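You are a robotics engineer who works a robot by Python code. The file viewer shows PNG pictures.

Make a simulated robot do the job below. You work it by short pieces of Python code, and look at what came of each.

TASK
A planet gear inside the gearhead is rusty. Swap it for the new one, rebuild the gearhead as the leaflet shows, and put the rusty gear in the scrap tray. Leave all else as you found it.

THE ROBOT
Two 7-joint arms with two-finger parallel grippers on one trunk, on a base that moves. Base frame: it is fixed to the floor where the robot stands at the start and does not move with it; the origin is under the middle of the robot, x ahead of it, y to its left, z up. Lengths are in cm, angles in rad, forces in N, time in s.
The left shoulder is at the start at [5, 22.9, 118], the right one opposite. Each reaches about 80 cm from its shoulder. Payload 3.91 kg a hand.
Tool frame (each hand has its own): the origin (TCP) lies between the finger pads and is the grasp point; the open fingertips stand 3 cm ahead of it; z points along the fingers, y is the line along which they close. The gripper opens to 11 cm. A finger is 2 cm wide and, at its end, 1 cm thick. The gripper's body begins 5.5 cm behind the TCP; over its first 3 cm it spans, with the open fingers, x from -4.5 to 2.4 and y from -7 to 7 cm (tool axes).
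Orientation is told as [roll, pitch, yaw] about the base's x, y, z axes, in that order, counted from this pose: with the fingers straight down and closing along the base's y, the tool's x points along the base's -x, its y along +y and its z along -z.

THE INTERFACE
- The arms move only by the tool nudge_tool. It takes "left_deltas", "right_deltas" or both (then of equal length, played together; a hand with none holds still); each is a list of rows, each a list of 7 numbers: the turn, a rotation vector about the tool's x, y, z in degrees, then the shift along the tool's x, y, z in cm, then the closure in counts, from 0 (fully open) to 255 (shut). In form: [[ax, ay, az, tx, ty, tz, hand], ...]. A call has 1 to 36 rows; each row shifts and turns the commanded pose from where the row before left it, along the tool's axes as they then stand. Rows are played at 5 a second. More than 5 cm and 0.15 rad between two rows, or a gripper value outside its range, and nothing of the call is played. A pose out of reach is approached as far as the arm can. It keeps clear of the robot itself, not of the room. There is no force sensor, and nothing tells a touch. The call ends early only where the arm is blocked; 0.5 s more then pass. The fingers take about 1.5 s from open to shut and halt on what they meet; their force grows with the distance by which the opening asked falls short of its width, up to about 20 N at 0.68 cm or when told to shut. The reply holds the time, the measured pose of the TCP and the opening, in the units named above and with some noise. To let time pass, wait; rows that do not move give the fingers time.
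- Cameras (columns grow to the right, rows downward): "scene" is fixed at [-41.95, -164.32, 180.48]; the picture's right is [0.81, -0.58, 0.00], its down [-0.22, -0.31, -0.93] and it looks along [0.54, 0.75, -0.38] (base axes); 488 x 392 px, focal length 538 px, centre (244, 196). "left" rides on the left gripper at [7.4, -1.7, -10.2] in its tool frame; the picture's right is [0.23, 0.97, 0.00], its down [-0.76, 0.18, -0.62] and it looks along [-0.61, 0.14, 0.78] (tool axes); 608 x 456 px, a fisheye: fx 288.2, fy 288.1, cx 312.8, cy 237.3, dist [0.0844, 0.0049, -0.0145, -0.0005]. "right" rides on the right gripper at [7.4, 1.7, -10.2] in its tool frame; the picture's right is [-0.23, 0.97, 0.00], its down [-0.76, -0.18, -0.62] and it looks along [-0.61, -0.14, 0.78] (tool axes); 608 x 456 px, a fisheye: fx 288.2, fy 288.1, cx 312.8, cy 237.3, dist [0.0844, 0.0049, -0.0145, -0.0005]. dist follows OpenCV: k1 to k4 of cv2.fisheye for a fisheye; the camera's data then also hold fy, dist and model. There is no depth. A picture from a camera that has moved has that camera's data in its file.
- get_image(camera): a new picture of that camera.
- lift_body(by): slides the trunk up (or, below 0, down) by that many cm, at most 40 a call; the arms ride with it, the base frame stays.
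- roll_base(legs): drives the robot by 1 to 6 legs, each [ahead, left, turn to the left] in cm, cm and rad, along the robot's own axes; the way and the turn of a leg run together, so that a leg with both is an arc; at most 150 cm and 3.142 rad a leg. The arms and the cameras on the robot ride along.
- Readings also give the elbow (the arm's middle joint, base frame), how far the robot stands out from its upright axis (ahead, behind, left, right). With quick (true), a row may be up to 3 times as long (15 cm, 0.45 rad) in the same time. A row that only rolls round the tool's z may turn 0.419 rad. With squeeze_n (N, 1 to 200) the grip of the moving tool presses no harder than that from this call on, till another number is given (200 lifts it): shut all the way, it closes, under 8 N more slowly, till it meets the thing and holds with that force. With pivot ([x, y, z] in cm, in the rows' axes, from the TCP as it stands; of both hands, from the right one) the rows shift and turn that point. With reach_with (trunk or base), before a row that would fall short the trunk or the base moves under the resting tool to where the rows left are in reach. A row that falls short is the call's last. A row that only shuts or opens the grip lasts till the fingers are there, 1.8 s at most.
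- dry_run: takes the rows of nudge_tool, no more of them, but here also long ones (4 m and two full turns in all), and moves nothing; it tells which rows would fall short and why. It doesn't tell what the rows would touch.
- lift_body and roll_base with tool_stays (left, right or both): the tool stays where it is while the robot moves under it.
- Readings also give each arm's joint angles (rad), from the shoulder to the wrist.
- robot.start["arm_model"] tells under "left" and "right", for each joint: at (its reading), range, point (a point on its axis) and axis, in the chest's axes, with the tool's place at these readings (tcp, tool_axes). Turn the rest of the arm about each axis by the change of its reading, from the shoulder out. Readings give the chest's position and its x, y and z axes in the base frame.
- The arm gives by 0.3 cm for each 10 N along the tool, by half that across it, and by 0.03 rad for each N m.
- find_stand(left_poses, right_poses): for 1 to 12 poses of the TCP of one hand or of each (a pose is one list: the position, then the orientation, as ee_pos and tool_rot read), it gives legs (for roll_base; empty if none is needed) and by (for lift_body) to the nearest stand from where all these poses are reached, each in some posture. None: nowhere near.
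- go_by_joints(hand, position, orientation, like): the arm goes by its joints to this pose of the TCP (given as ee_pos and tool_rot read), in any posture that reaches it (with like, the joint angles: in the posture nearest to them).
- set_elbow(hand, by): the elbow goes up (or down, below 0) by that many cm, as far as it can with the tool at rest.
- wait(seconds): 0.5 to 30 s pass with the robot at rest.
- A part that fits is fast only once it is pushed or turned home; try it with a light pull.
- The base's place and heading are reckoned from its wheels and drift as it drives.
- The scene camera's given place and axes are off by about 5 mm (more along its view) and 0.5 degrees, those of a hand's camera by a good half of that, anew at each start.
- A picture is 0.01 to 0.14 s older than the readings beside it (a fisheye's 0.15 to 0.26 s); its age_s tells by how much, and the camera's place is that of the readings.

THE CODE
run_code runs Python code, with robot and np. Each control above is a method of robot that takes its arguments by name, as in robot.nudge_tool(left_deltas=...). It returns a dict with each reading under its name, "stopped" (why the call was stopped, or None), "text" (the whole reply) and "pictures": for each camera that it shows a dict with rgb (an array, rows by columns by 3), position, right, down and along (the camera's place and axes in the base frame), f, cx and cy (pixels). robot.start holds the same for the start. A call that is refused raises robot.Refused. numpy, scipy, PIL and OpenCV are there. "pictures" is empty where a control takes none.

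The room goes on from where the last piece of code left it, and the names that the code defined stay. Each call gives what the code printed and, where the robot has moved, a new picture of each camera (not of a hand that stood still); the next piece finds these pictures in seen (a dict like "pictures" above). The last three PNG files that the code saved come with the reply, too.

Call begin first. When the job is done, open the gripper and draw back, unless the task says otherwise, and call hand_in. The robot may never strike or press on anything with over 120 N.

Request:
begin()

```text
The code runs in /workdir/runs/start0.
time: 0.0
left_ee_pos: [48.04, 10.97, 112.82]
left_tool_rot: [-0.001, 0.0, -0.001]
left_gripper_width: 11.02
left_joint angles: [1.871, 0.492, -1.55, 1.534, -1.309, 1.74, -2.075]
left_elbow: [32.2, 35.64, 126.47]
right_ee_pos: [39.65, -27.62, 109.0]
right_tool_rot: [0.0, 0.001, 0.0]
right_gripper_width: 10.98
right_joint angles: [-0.436, 2.374, 0.447, 1.998, -0.941, 1.192, -2.478]
right_elbow: [16.26, -43.71, 138.09]
trunk travel left (down, up): [-40.0, 10.3]
robot x, y, heading: [0.28, -0.01, -0.001]
stands out: [52.5, 29.5, 41.9, 51.2]
chest position: [-0.04, -0.03, 117.98]
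chest axes: [[1.0, 0.0, 0.0], [0.0, 1.0, 0.0], [0.0, 0.0, 1.0]]
at 0 s; pictures: scene, right, left
```

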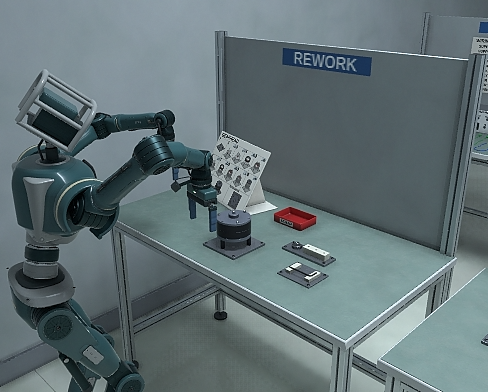

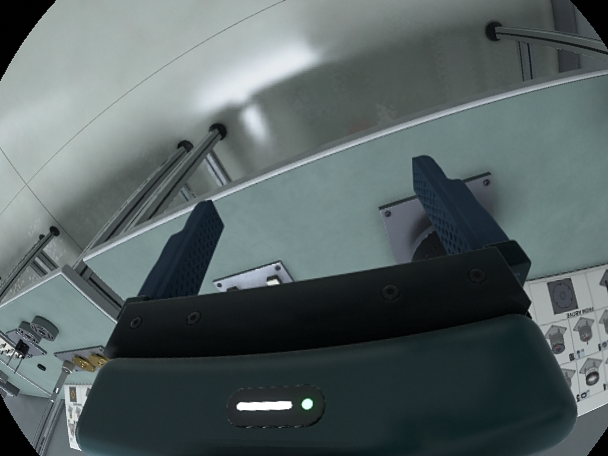

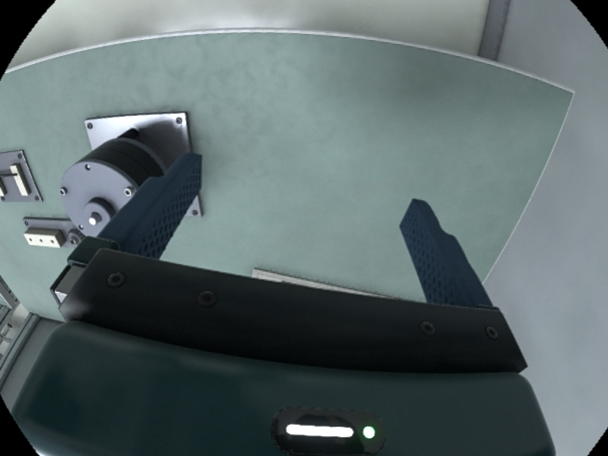

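```python
import numpy as np, cv2, json
from PIL import Image
print(robot.start.keys())
for k,v in robot.start.items():
    if k not in('pictures','text'): print(k, v)
for c,p in robot.start['pictures'].items():
    print(c,{k:(v if k!='rgb' else v.shape) for k,v in p.items()})
im=robot.start['pictures']['scene']['rgb']
Image.fromarray(im[110:310,170:370]).resize((1200,1200),Image.LANCZOS).save('a.png')
print([m for m in dir(robot) if not m.startswith('_')])
```

```text
dict_keys(['stopped', 'text', 'time', 'left_ee_pos', 'left_tool_rot', 'left_gripper_width', 'left_joint angles', 'left_elbow', 'right_ee_pos', 'right_tool_rot', 'right_gripper_width', 'right_joint angles', 'right_elbow', 'trunk travel left (down, up)', 'robot x, y, heading', 'stands out', 'chest position', 'chest axes', 'pictures', 'arm_model'])
stopped None
time 0.0
left_ee_pos [48.04, 10.97, 112.82]
left_tool_rot [-0.001, 0.0, -0.001]
left_gripper_width 11.02
left_joint angles [1.871, 0.492, -1.55, 1.534, -1.309, 1.74, -2.075]
left_elbow [32.2, 35.64, 126.47]
right_ee_pos [39.65, -27.62, 109.0]
right_tool_rot [0.0, 0.001, 0.0]
right_gripper_width 10.98
right_joint angles [-0.436, 2.374, 0.447, 1.998, -0.941, 1.192, -2.478]
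right_elbow [16.26, -43.71, 138.09]
trunk travel left (down, up) [-40.0, 10.3]
robot x, y, heading [0.28, -0.01, -0.001]
stands out [52.5, 29.5, 41.9, 51.2]
chest position [-0.04, -0.03, 117.98]
chest axes [[1.0, 0.0, 0.0], [0.0, 1.0, 0.0], [0.0, 0.0, 1.0]]
arm_model {'left': {'at': [1.87099, 0.49183, -1.55055, 1.5338, -1.3097, 1.74009, -2.07432], 'range': [[-1.15192, 2.96706], [-0.40143, 2.56563], [-2.56563, 2.56563], [0.03491, 2.51327], [-2.86234, 2.86234], [-2.00713, 2.00713], [-3.00197, 3.00197]], 'point': [[5.0, 16.46, 0.0], [5.0, 22.9, 0.0], [12.83, 27.29, 2.42], [31.99, 35.78, 8.4], [38.21, 28.5, 10.53], [47.92, 10.89, 13.96], [47.92, 10.89, 8.46]], 'axis': [[0.0, -1.0, 0.0], [-0.2957, 0.0, 0.9553], [-0.842, -0.4723, -0.2607], [0.3048, -0.0178, -0.9523], [-0.476, 0.8632, -0.1685], [0.8757, 0.4829, 0.0001], [-0.0001, 0.0, 1.0]], 'slides': [False, False, False, False, False, False, False], 'tcp': [47.92, 10.89, -5.04], 'tool_axes': [[-1.0, -0.0004, -0.0001], [-0.0004, 1.0, 0.0], [0.0001, 0.0, -1.0]]}, 'right': {'at': [-0.43703, 2.3733, 0.44733, 1.9991, -0.94056, 1.19154, -2.47889], 'range': [[-1.15192, 2.96706], [-0.40143, 2.56563], [-2.56563, 2.56563], [0.03491, 2.51327], [-2.86234, 2.86234], [-2.00713, 2.00713], [-3.00197, 3.00197]], 'point': [[5.0, -16.46, 0.0], [5.0, -22.9, 0.0], [7.83, -29.36, 6.06], [16.32, -43.82, 19.98], [24.69, -39.34, 17.52], [39.63, -27.68, 9.97], [39.63, -27.68, 4.47]], 'axis': [[0.0, -1.0, 0.0], [-0.906, 0.0, 0.4233], [0.3044, -0.6949, 0.6515], [-0.1266, 0.6484, 0.7507], [0.7324, 0.5715, -0.3701], [-0.6151, 0.7884, 0.0003], [0.0, 0.0003, -1.0]], 'slides': [False, False, False, False, False, False, False], 'tcp': [39.63, -27.67, -9.03], 'tool_axes': [[-1.0, 0.0001, 0.0], [0.0001, 1.0, 0.0003], [0.0, 0.0003, -1.0]]}}
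scene {'position': array([ -41.95, -164.32,  180.48]), 'right': array([ 0.8127, -0.5826,  0.    ]), 'down': array([-0.2201, -0.3071, -0.9259]), 'along': array([ 0.5394,  0.7525, -0.3778]), 'f': 538.5, 'cx': 244.0, 'cy': 196.0, 'age_s': 0.041, 'rgb': (392, 488, 3)}
right {'position': array([ 32.36, -25.8 , 119.23]), 'right': array([0.2273, 0.9738, 0.0017]), 'down': array([ 0.7611, -0.1787,  0.6235]), 'along': array([ 0.6075, -0.1404, -0.7818]), 'f': 288.2, 'cx': 312.8, 'cy': 237.3, 'fy': 288.1, 'dist': array([ 0.0844,  0.0049, -0.0145, -0.0005]), 'model': 'fisheye', 'age_s': 0.242, 'rgb': (456, 608, 3)}
left {'position': array([ 40.59,   9.35, 123.16]), 'right': array([-2.275e-01,  9.738e-01, -7.000e-04]), 'down': array([0.7619, 0.1784, 0.6227]), 'along': array([ 0.6064,  0.1412, -0.7825]), 'f': 288.2, 'cx': 312.8, 'cy': 237.3, 'fy': 288.1, 'dist': array([ 0.0844,  0.0049, -0.0145, -0.0005]), 'model': 'fisheye', 'age_s': 0.179, 'rgb': (456, 608, 3)}
['Refused', 'start']
at 0 s; pictures: a.png
```

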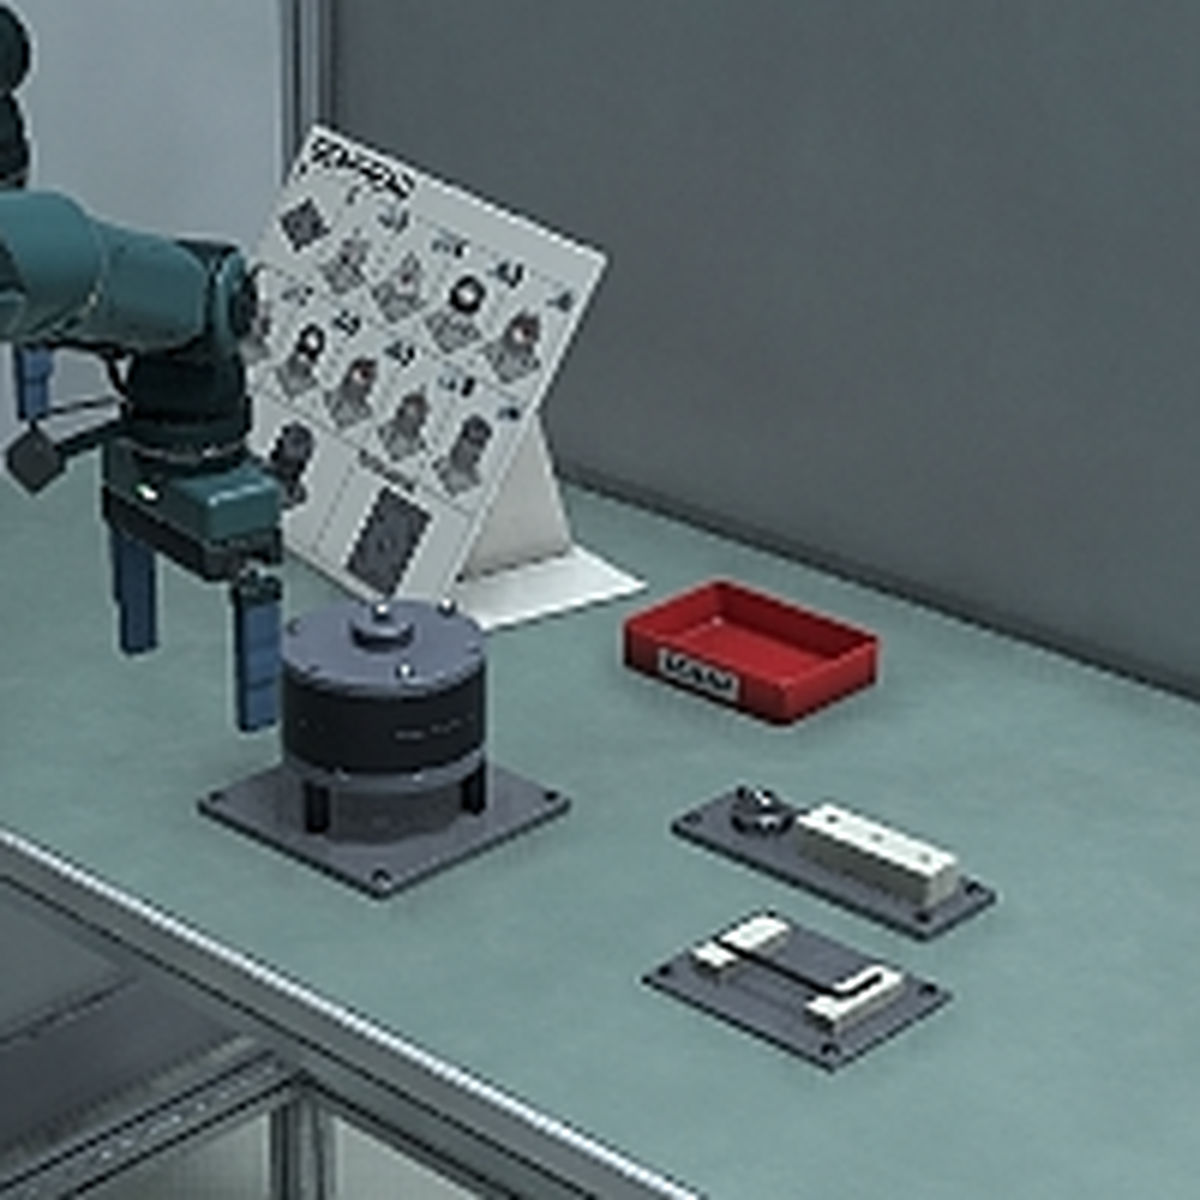

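```python
from scipy.spatial.transform import Rotation as Rot
R0=np.diag([-1.,1.,-1.])
def rpy2R(r): return Rot.from_euler('xyz',r).as_matrix()@R0
def R2rpy(R): return Rot.from_matrix(R@R0.T).as_euler('xyz')
def ray(p,uv):
    uv=np.asarray(uv,float)
    x=(uv[...,0]-p['cx'])/p['f']; y=(uv[...,1]-p['cy'])/p.get('fy',p['f'])
    if p.get('model')=='fisheye':
        td=np.hypot(x,y)+1e-12; t=td.copy(); k=p['dist']
        for i in range(12):
            t=t-(t*(1+k[0]*t**2+k[1]*t**4+k[2]*t**6+k[3]*t**8)-td)/(1+3*k[0]*t**2+5*k[1]*t**4+7*k[2]*t**6+9*k[3]*t**8)
        d=np.stack([np.sin(t)*x/td,np.sin(t)*y/td,np.cos(t)],-1)
    else:
        d=np.stack([x,y,np.ones_like(x)],-1); d/=np.linalg.norm(d,axis=-1,keepdims=True)
    M=np.stack([p['right'],p['down'],p['along']])
    return d@M
def proj(p,P):
    M=np.stack([p['right'],p['down'],p['along']])
    d=(np.asarray(P,float)-p['position'])@M.T
    if p.get('model')=='fisheye':
        r=np.hypot(d[...,0],d[...,1])+1e-12; t=np.arctan2(r,d[...,2]); k=p['dist']
        td=t*(1+k[0]*t**2+k[1]*t**4+k[2]*t**6+k[3]*t**8)
        return np.stack([p['cx']+p['f']*td*d[...,0]/r,p['cy']+p['fy']*td*d[...,1]/r],-1)
    return np.stack([p['cx']+p['f']*d[...,0]/d[...,2],p['cy']+p['f']*d[...,1]/d[...,2]],-1)
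def onz(p,uv,z):
    d=ray(p,uv); t=(z-p['position'][2])/d[...,2]
    return p['position']+d*t[...,None]
def tri(obs):
    A=np.zeros((3,3));b=np.zeros(3)
    for p,uv in obs:
        d=ray(p,uv);d/=np.linalg.norm(d);M=np.eye(3)-np.outer(d,d);A+=M;b+=M@p['position']
    X=np.linalg.solve(A,b)
    return X,[np.round(proj(p,X)-uv,1) for p,uv in obs]
np.set_printoptions(precision=3,suppress=True,linewidth=160)
S=robot.start['pictures']
print(tri([(S['scene'],(234.2,257)),(S['left'],(86,119)),(S['right'],(379,207))]))
print(tri([(S['scene'],(203.3,243.8)),(S['left'],(187,112)),(S['right'],(491,172))]))
print(tri([(S['scene'],(233.3,211.5)),(S['left'],(93,220))]))
def sc(x,y): return (170+x/6,110+y/6)
for n,uv in dict(leaf_br=sc(445,630),leafbase=sc(645,585),tray1=sc(625,665),tray2=sc(785,725),tray3=sc(878,680),gear=sc(762,820),k1=sc(643,980),k2=sc(832,1068),k3=sc(952,995),s1=sc(672,828),s2=sc(922,938),s3=sc(997,900)).items():
    print(n,onz(S['scene'],uv,82))
```

```text
(array([ 55.539, -21.668,  85.793]), [array([-0.9,  0.6]), array([-0.2,  0.6]), array([-0.1,  2.1])])
(array([52.861, -5.068, 85.406]), [array([-0.2, -0.3]), array([0.4, 0.5]), array([-1.2, -0.3])])
(array([ 62.338, -12.169,  99.131]), [array([ 0.3, -0.4]), array([ 0.5, -1.6])])
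leaf_br [85.66  13.578 82.   ]
leafbase [103.02   11.474  82.   ]
tray1 [92.662  0.954 82.   ]
tray2 [ 95.509 -13.313  82.   ]
tray3 [105.816 -11.625  82.   ]
gear [ 84.864 -23.19   82.   ]
k1 [ 65.607 -34.654  82.   ]
k2 [ 68.18  -48.553  82.   ]
k3 [ 79.375 -46.662  82.   ]
s1 [ 79.355 -20.622  82.   ]
s2 [ 82.625 -40.67   82.   ]
s3 [ 89.737 -39.911  82.   ]
at 0 s; pictures: none, as the robot has not moved
```

```python
for n,uv in dict(leaf_br=sc(445,630),leafbase=sc(645,585),tray1=sc(625,665),tray2=sc(785,725),tray3=sc(878,680),gear=sc(762,820),k1=sc(643,980),k2=sc(832,1068),k3=sc(952,995),s1=sc(672,828),s2=sc(922,938),s3=sc(997,900)).items():
    print(n,onz(S['scene'],uv,85))
last=dict(robot.start)
grip={'left':0,'right':0}
def upd(r):
    global last
    for k,v in r.items():
        if k!='pictures': last[k]=v
    if r.get('stopped'): print('STOPPED:',r['stopped'])
    return r
def pose(h): return np.array(last[h+'_ee_pos'],float),rpy2R(last[h+'_tool_rot'])
def mkrows(p0,Ra,p1,Rb,g,step=3.0,astep=0.12,n=None):
    rv=Rot.from_matrix(Ra.T@Rb).as_rotvec()
    if n is None: n=max(1,int(np.ceil(max(np.linalg.norm(p1-p0)/step,np.linalg.norm(rv)/astep))))
    rows=[];R=Ra.copy()
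    for i in range(n):
        d=R.T@((p1-p0)/n)
        rows.append([*np.degrees(rv/n),*d,g]); R=R@Rot.from_rotvec(rv/n).as_matrix()
    return [[float(x) for x in r] for r in rows]
def show(h):
    print(h,last[h+'_ee_pos'],last[h+'_tool_rot'],'w',last[h+'_gripper_width'],'t',last['time'])
def move(h,p=None,rpy=None,R=None,g=None,step=3.0,astep=0.12,quiet=False,**kw):
    p0,Ra=pose(h)
    p1=p0 if p is None else np.array(p,float)
    Rb=R if R is not None else (Ra if rpy is None else rpy2R(rpy))
    if g is not None: grip[h]=g
    rows=mkrows(p0,Ra,p1,Rb,grip[h],step,astep)
    for i in range(0,len(rows),36):
        r=upd(robot.nudge_tool(**{h+'_deltas':rows[i:i+36]},**kw))
        if r['stopped']: break
    if not quiet: show(h)
    return r
r=move('left',[58,20,114],[0,-0.65,0.0])
print(r['text'])
```

```text
leaf_br [81.773  8.158 85.   ]
leafbase [98.604  6.119 85.   ]
tray1 [88.561 -4.081 85.   ]
tray2 [ 91.322 -17.913  85.   ]
tray3 [101.314 -16.277  85.   ]
gear [ 81.001 -27.489  85.   ]
k1 [ 62.331 -38.604  85.   ]
k2 [ 64.825 -52.08   85.   ]
k3 [ 75.679 -50.246  85.   ]
s1 [ 75.66  -24.999  85.   ]
s2 [ 78.83  -44.437  85.   ]
s3 [ 85.725 -43.701  85.   ]
left [57.83, 20.02, 114.18] [0.005, -0.647, -0.003] w 11.02 t 1.7
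time: 1.7
left_ee_pos: [57.83, 20.02, 114.18]
left_tool_rot: [0.005, -0.647, -0.003]
left_gripper_width: 11.02
left_joint angles: [1.854, 0.768, -1.593, 1.71, -1.876, 1.34, -2.162]
left_elbow: [27.7, 43.04, 124.63]
right_ee_pos: [39.65, -27.62, 109.0]
right_tool_rot: [0.0, 0.001, 0.0]
right_gripper_width: 10.98
right_joint angles: [-0.436, 2.374, 0.447, 1.998, -0.941, 1.192, -2.478]
right_elbow: [16.26, -43.71, 138.09]
left joints allow a turn about the tool's z of: [0.873, -5.76]
trunk travel left (down, up): [-40.0, 10.3]
robot x, y, heading: [0.28, -0.01, -0.001]
stands out: [60.5, 29.5, 49.2, 51.3]
chest position: [-0.04, -0.03, 117.98]
chest axes: [[1.0, 0.0, 0.0], [0.0, 1.0, 0.0], [0.0, 0.0, 1.0]]
at 2 s; pictures: scene, left
```

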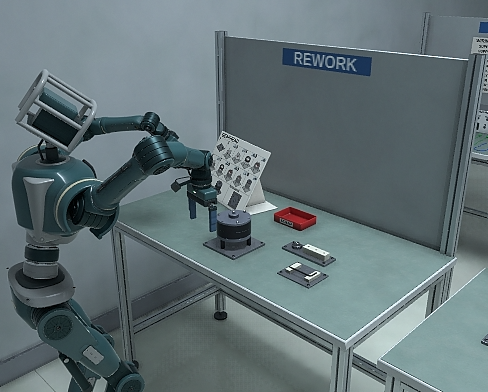

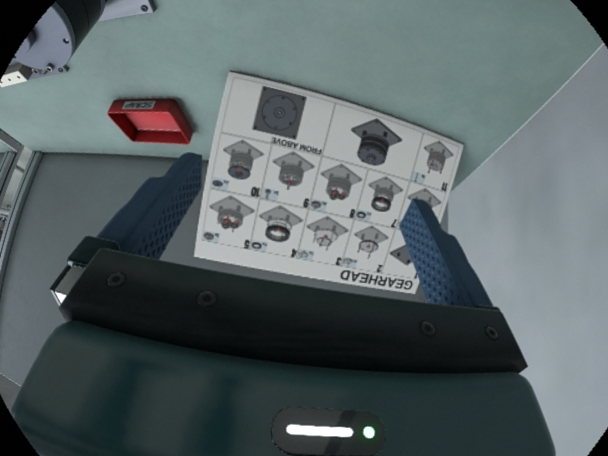

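```python
L=seen['left']
A=tri([(S['scene'],sc(607,258)),(L,(195,256))]);print(A)
B=tri([(S['scene'],sc(315,125)),(L,(417,292))]);print(B)
C=onz(L,(229,71),85.3);D=onz(L,(464,145),85.3);print(C,D)
def pinview(p,target,up,fov=60,size=900,interp=cv2.INTER_CUBIC):
    a=np.asarray(target,float)-p['position'];a/=np.linalg.norm(a)
    r=np.cross(a,up);r/=np.linalg.norm(r);d=np.cross(a,r)
    f=size/2/np.tan(np.radians(fov/2))
    u,v=np.meshgrid(np.arange(size)-size/2,np.arange(size)-size/2)
    P=p['position']+a+u[...,None]/f*r+v[...,None]/f*d
    uv=proj(p,P).astype(np.float32)
    return cv2.remap(p['rgb'],uv[...,0],uv[...,1],interp)
def planeview(p,o,ex,ey,w,h,s):
    u,v=np.meshgrid(np.arange(int(w*s))/s,np.arange(int(h*s))/s)
    P=np.asarray(o,float)+u[...,None]*np.asarray(ex,float)+v[...,None]*np.asarray(ey,float)
    uv=proj(p,P).astype(np.float32)
    return cv2.remap(p['rgb'],uv[...,0],uv[...,1],cv2.INTER_CUBIC)
def save(a,n='a.png'): Image.fromarray(a).save(n)
save(pinview(L,(A[0]+B[0]+C+D)/4,[0,0,1],55,1100))
```

```text
(array([ 94.406,   6.164, 111.395]), [array([-0. , -0.5]), array([-0.1, -1.2])])
(array([ 97.615,  48.393, 111.114]), [array([-0.1, -0.3]), array([-0.2, -0.8])])
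[79.782  7.086 85.3  ] [83.046 49.461 85.3  ]
at 2 s; pictures: a.png
```

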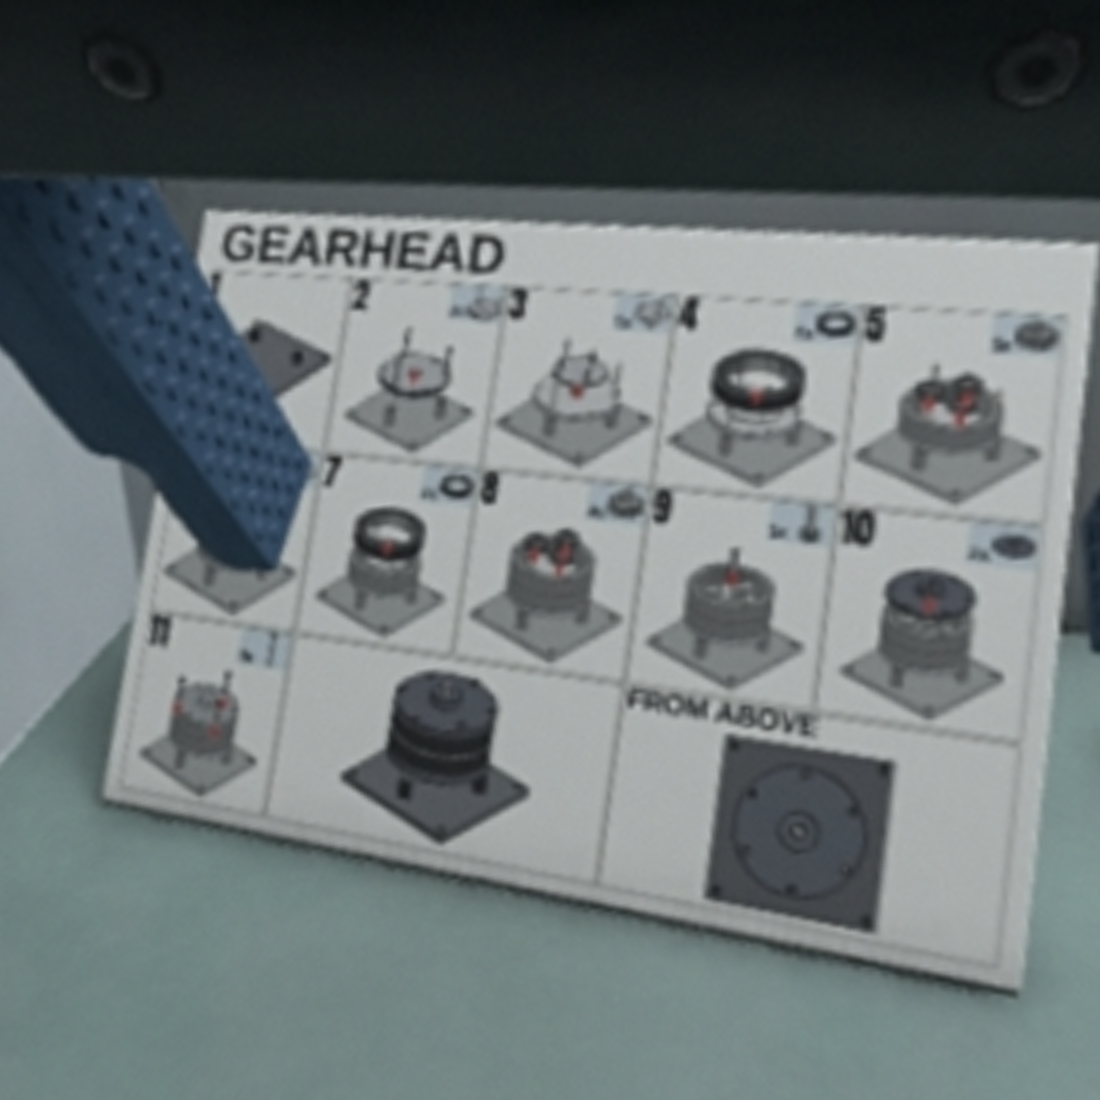

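```python
for uv in [(300,31),(100,43),(480,57),(574,93)]: print(onz(S['left'],uv,85))
for uv in [(84,259),(300,164),(600,70)]: print(onz(S['right'],uv,85))
for uv in [(345,343),(455,258),(113,218)]: print(onz(S['scene'],uv,85))
print('floor',onz(S['scene'],(220,317),0),onz(S['right'],(495,31),0),onz(S['right'],(218,131),0))
save(np.array(Image.fromarray(seen['scene']['rgb'][180:392,0:260]).resize((1300,1060),Image.LANCZOS)))
```

```text
[40.306  7.714 85.   ]
[ 44.433 -18.856  85.   ]
[36.261 30.483 85.   ]
[33.821 48.498 85.   ]
[ 54.029 -76.632  85.   ]
[ 46.888 -30.814  85.   ]
[39.159 13.563 85.   ]
[ 53.711 -79.615  85.   ]
[122.143 -67.961  85.   ]
[34.48  38.225 85.   ]
floor [97.827 54.241  0.   ] [39.338 47.191  0.   ] [ 58.901 -73.538  -0.   ]
at 2 s; pictures: a.png
```

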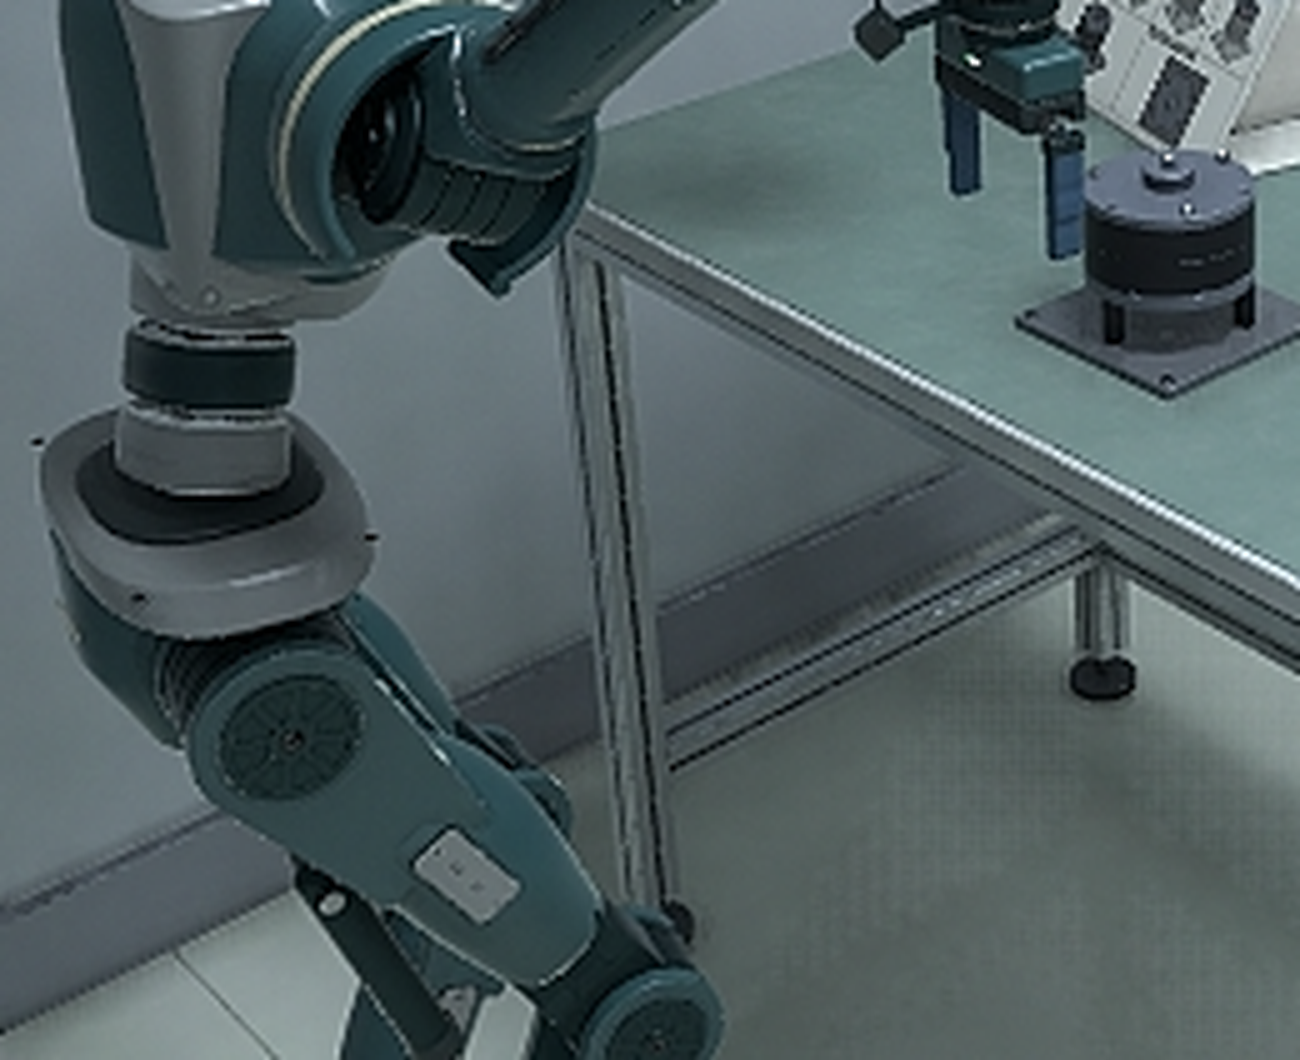

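```python
r=upd(robot.roll_base(legs=[[13,0,0]]));print(r['text'])
LA,LB=A[0],B[0]
ex=(LA-LB+C-D);ex/=np.linalg.norm(ex);ey=(D-LB+C-LA);ey-=ex*(ey@ex);ey/=np.linalg.norm(ey)
nrm=np.cross(ex,ey);print(ex,ey,nrm)  # into the sheet
CAM={'left':np.array([7.4,-1.7,-10.2]),'right':np.array([7.4,1.7,-10.2])}
def pic(h):
    r=upd(robot.get_image(camera=h)); return r['pictures'][h]
leaf=[]
def leafview(u,v,dist=20):
    T=LB+u*ex+v*ey
    R=rpy2R([0,-0.85,0.077])
    d=R@np.array([-0.2,0,0.98])
    cp=T-d*dist
    p=cp-R@CAM['left']
    tip=p+R@np.array([-1,0,3]); print('tip clearance',-(tip-LB)@nrm, 'body',-(p+R@np.array([-4.5,0,-5.5])-LB)@nrm)
    move('left',p,R=R); robot.wait(seconds=0.5)
    q=pic('left');leaf.append(q);return q
q=leafview(30,11,22)
save(planeview(q,LB+16*ex,ex,ey,27,24,48))
```

```text
time: 3.3
left_ee_pos: [70.93, 19.76, 114.06]
left_tool_rot: [0.006, -0.652, -0.008]
left_gripper_width: 11.02
left_joint angles: [1.854, 0.768, -1.593, 1.714, -1.88, 1.339, -2.159]
left_elbow: [40.86, 42.94, 124.47]
right_ee_pos: [52.44, -27.83, 108.93]
right_tool_rot: [0.0, 0.0, -0.004]
right_gripper_width: 10.98
right_joint angles: [-0.436, 2.374, 0.447, 1.998, -0.941, 1.192, -2.478]
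right_elbow: [29.04, -43.78, 138.11]
trunk travel left (down, up): [-40.0, 10.3]
robot x, y, heading: [12.61, 0.03, 0.0]
stands out: [60.6, 29.5, 49.2, 51.2]
chest position: [12.89, -0.14, 117.89]
chest axes: [[1.0, -0.0032, -0.0006], [0.0032, 1.0, 0.0], [0.0006, 0.0, 1.0]]
[-0.076 -0.997  0.003] [-0.49   0.035 -0.871] [ 0.868 -0.068 -0.491]
tip clearance 7.547324848782721 body 15.101140053473408
left [83.05, 19.99, 111.43] [-0.004, -0.85, 0.084] w 11.02 t 4.8
at 5 s; pictures: scene, right, left, a.png
```

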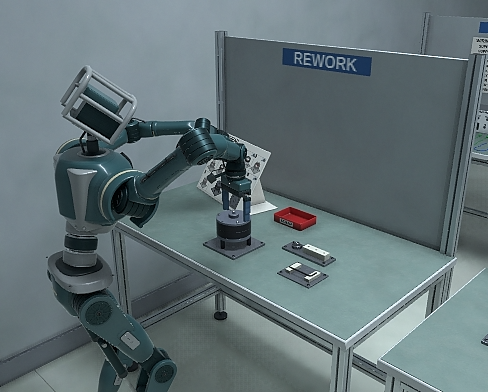

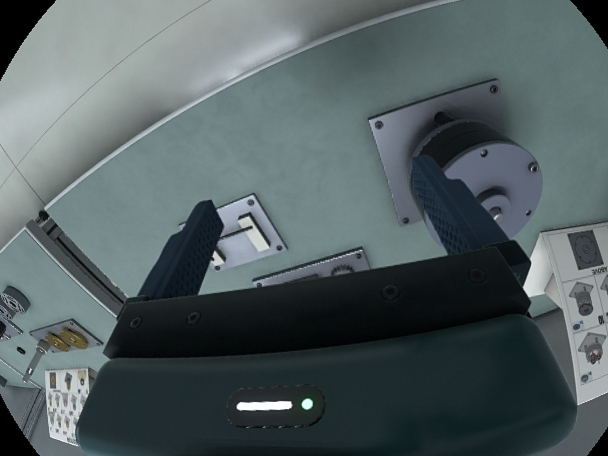

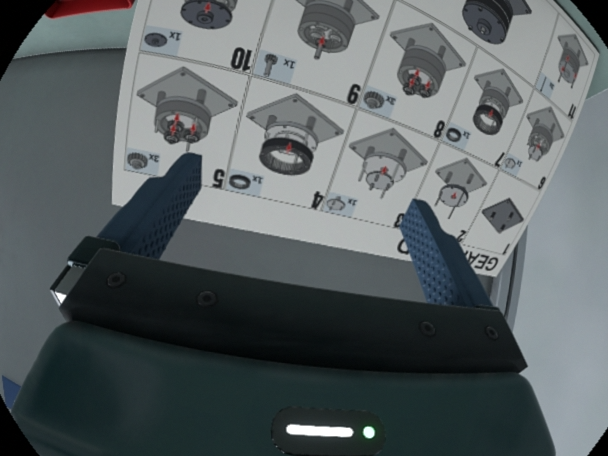

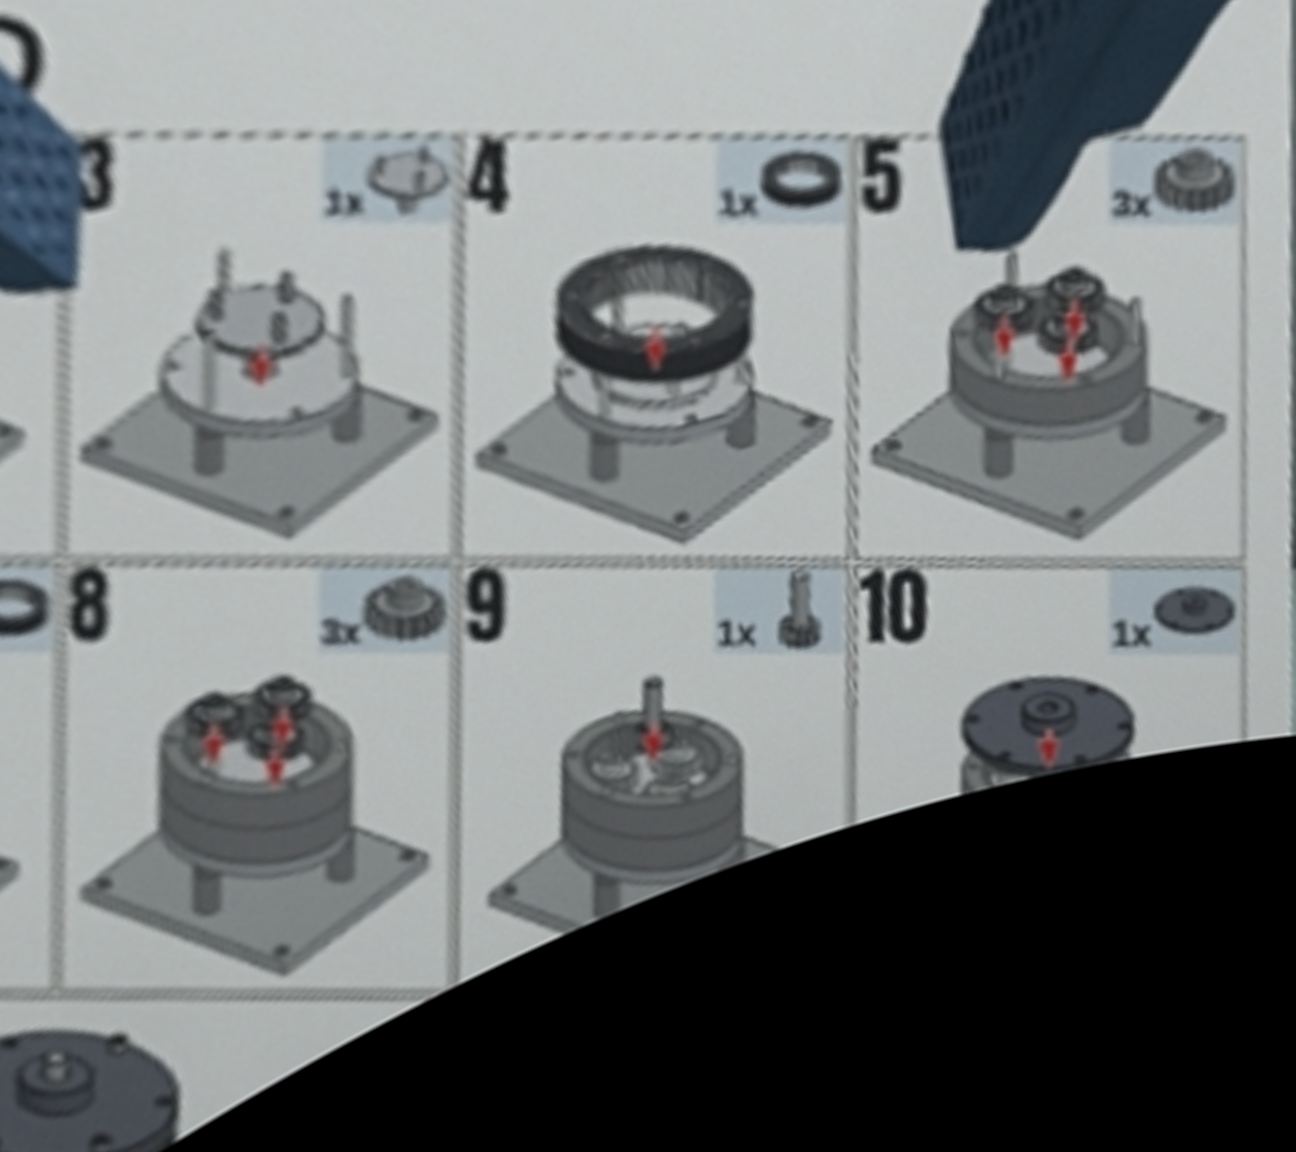

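```python
q=leafview(10,12,21)
save(planeview(q,LB+2*ey,ex,ey,22,19,55),'a.png')
q=leafview(12,23,22)
save(planeview(q,LB+11*ey,ex,ey,26,19,50),'b.png')
q=leafview(31,23,22)
save(planeview(q,LB+11*ey+18*ex,ex,ey,24,19,50),'c.png')
```

```text
tip clearance 6.556238765194033 body 14.110053969884719
left [85.35, 40.1, 110.05] [-0.007, -0.851, 0.075] w 11.02 t 7.2
tip clearance 7.547324848782733 body 15.101140053473419
left [79.02, 38.42, 100.97] [0.01, -0.847, 0.073] w 11.02 t 9.1
tip clearance 7.547324848782733 body 15.10114005347342
left [76.93, 19.57, 100.74] [0.002, -0.854, 0.074] w 11.02 t 11.4
at 12 s; pictures: scene, left, a.png, b.png, c.png
```

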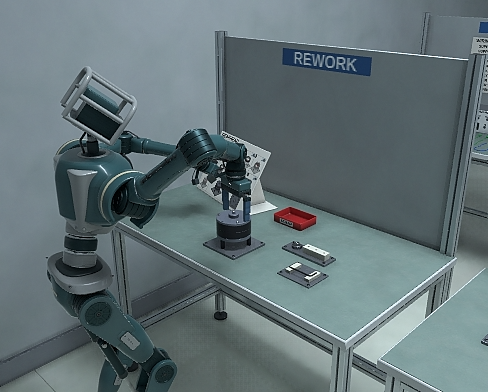

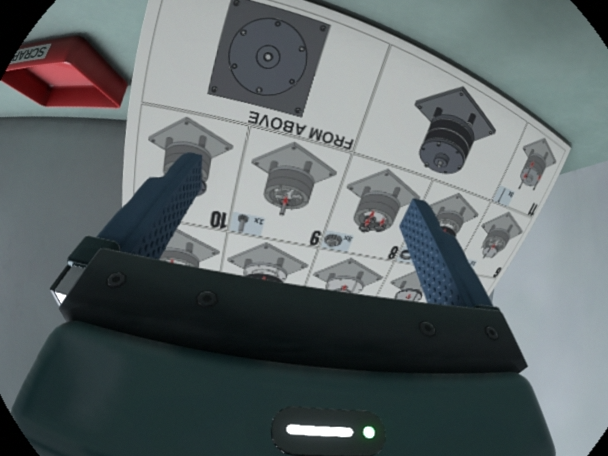

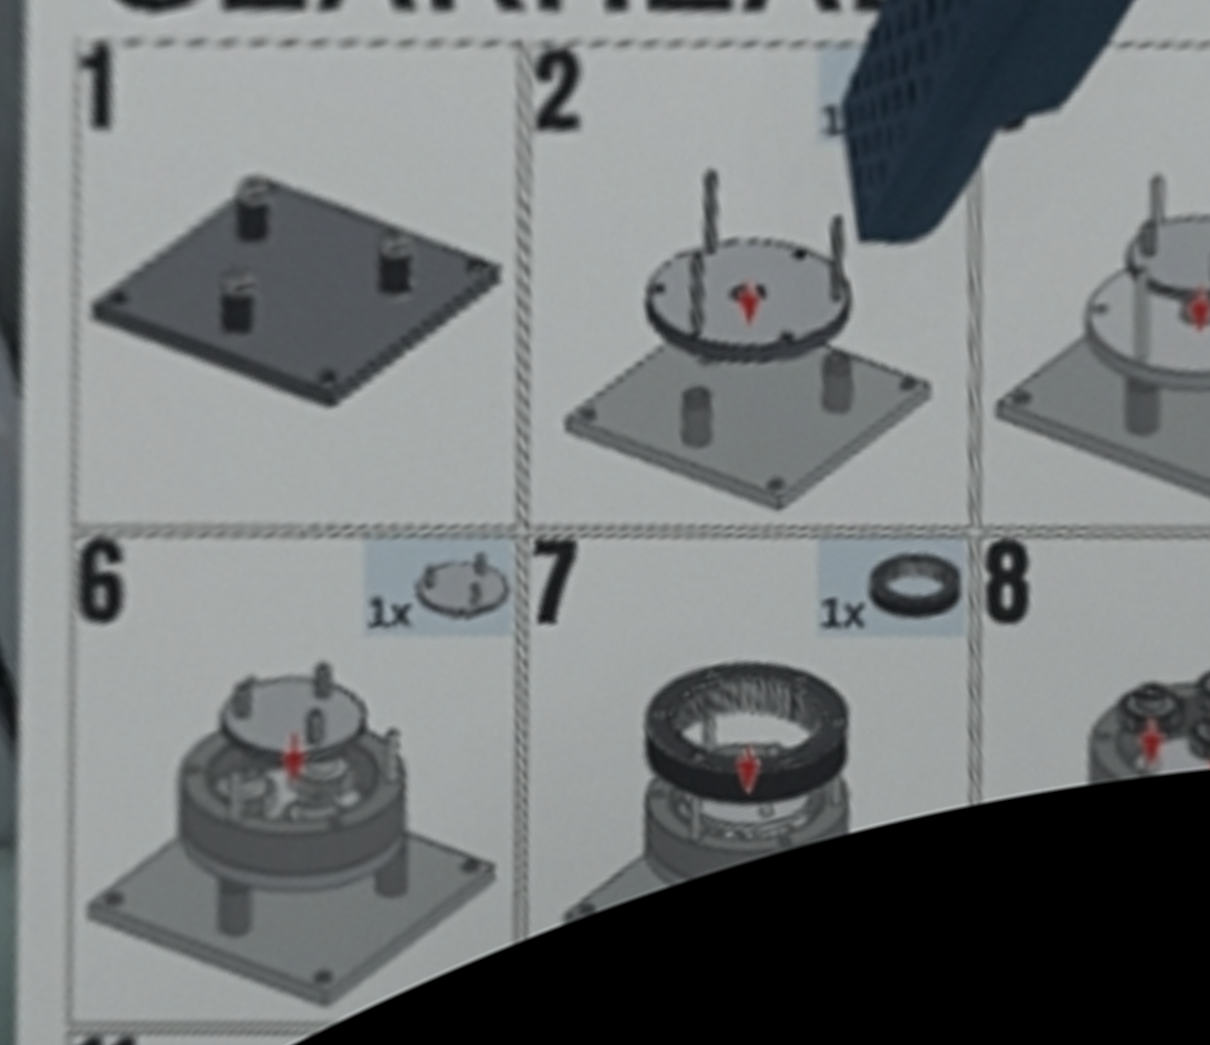

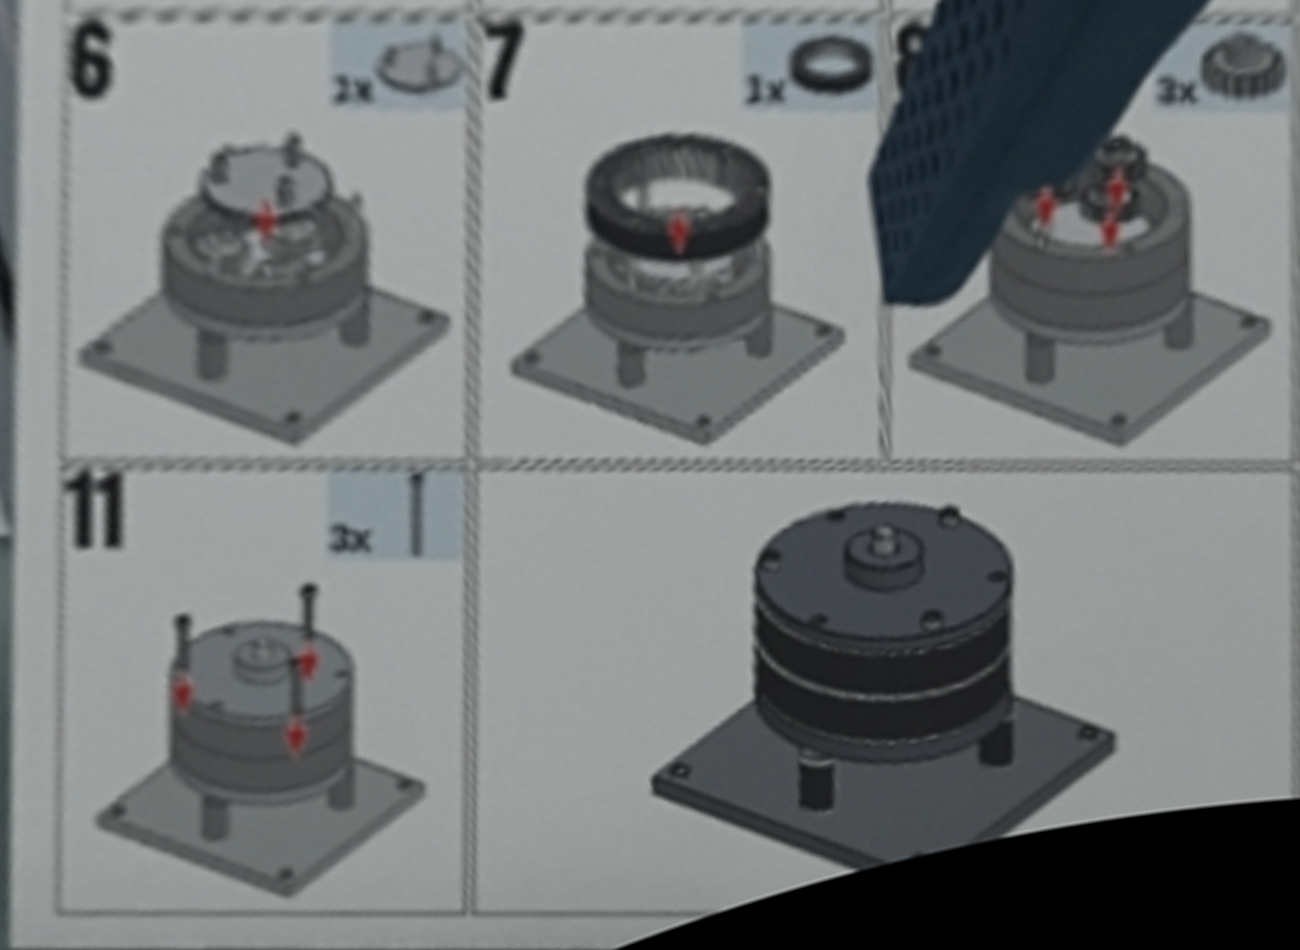

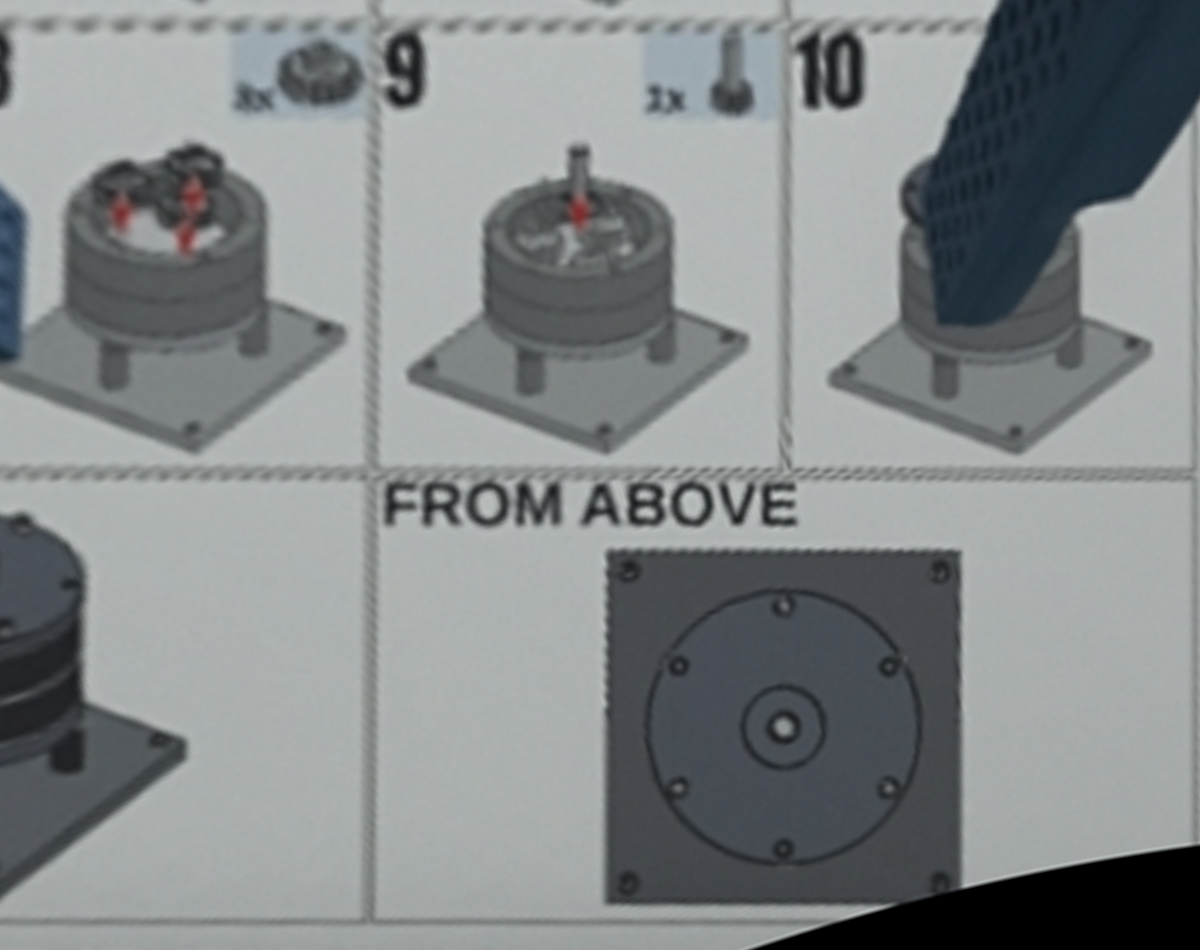

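```python
move('left',[62,22,112],[0,-0.3,0])
move('left',[52,18,114],[0,0,0])
move('right',[48,-30,114],[0,0,0])
print(robot.find_stand(right_poses=[[62,-12,103,0,0,0],[81,-38,92,0,0,0],[68,-45,90,0,0,0],[81,-27,90,0,0,0],[93,-11,95,0,-0.6,0]]))
```

```text
left [62.16, 22.03, 112.14] [-0.004, -0.302, 0.006] w 11.02 t 13.7
left [51.87, 17.92, 114.07] [0.002, 0.001, -0.004] w 11.02 t 14.9
right [48.01, -29.88, 114.18] [0.002, -0.002, -0.004] w 10.98 t 15.9
{'stopped': None, 'text': 'legs: [[15.0, -7.5, 0.0], [0.0, 0.0, 0.262]]\nby: 0.0', 'legs': [[15.0, -7.5, 0.0], [0.0, 0.0, 0.262]], 'by': 0.0, 'pictures': {}}
at 16 s; pictures: scene, right, left
```

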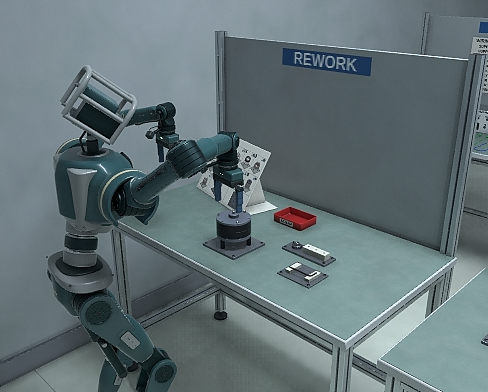

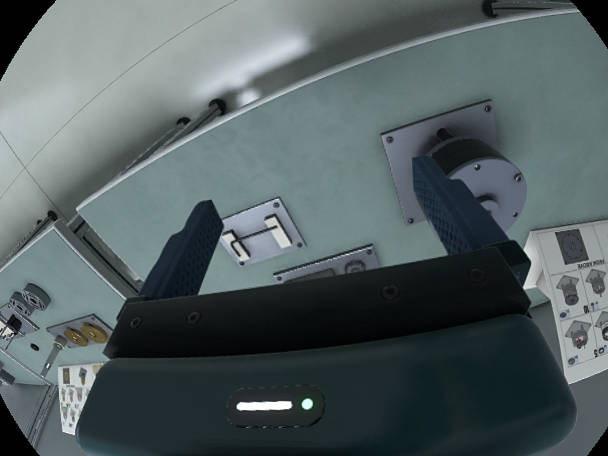

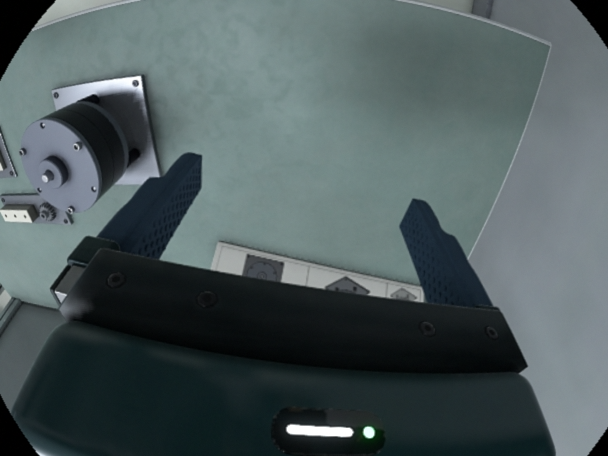

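```python
r=upd(robot.roll_base(legs=[[9,-17,0]]));print(r['text'])
move('left',[50,20,114],[0,0,0])
move('right',[66,-14,108],[0,0,0])
robot.wait(seconds=0.5)
q=pic('right');G0=q
save(pinview(q,[62,-12,98],[1,0,0],60,1000))
```

```text
time: 18.3
left_ee_pos: [60.87, 0.95, 114.13]
left_tool_rot: [0.0, 0.001, -0.004]
left_gripper_width: 11.02
left_joint angles: [1.871, 0.82, -1.433, 1.951, -1.239, 1.82, -1.953]
left_elbow: [48.09, 27.09, 124.85]
right_ee_pos: [56.76, -46.95, 113.93]
right_tool_rot: [0.0, 0.0, -0.004]
right_gripper_width: 10.98
right_joint angles: [-0.22, 2.211, 0.454, 2.077, -0.941, 1.415, -2.466]
right_elbow: [32.49, -64.48, 136.62]
trunk travel left (down, up): [-40.1, 10.2]
robot x, y, heading: [21.86, -16.82, -0.007]
stands out: [43.6, 29.5, 50.4, 54.7]
chest position: [21.8, -16.95, 118.07]
chest axes: [[1.0, -0.0034, 0.0], [0.0034, 1.0, 0.0001], [0.0, -0.0001, 1.0]]
left [49.81, 19.83, 113.76] [-0.001, -0.003, -0.004] w 11.02 t 20.3
right [62.3, -27.35, 110.39] [0.0, -0.002, -0.004] w 10.98 t 22.4
at 23 s; pictures: scene, right, left, a.png
```

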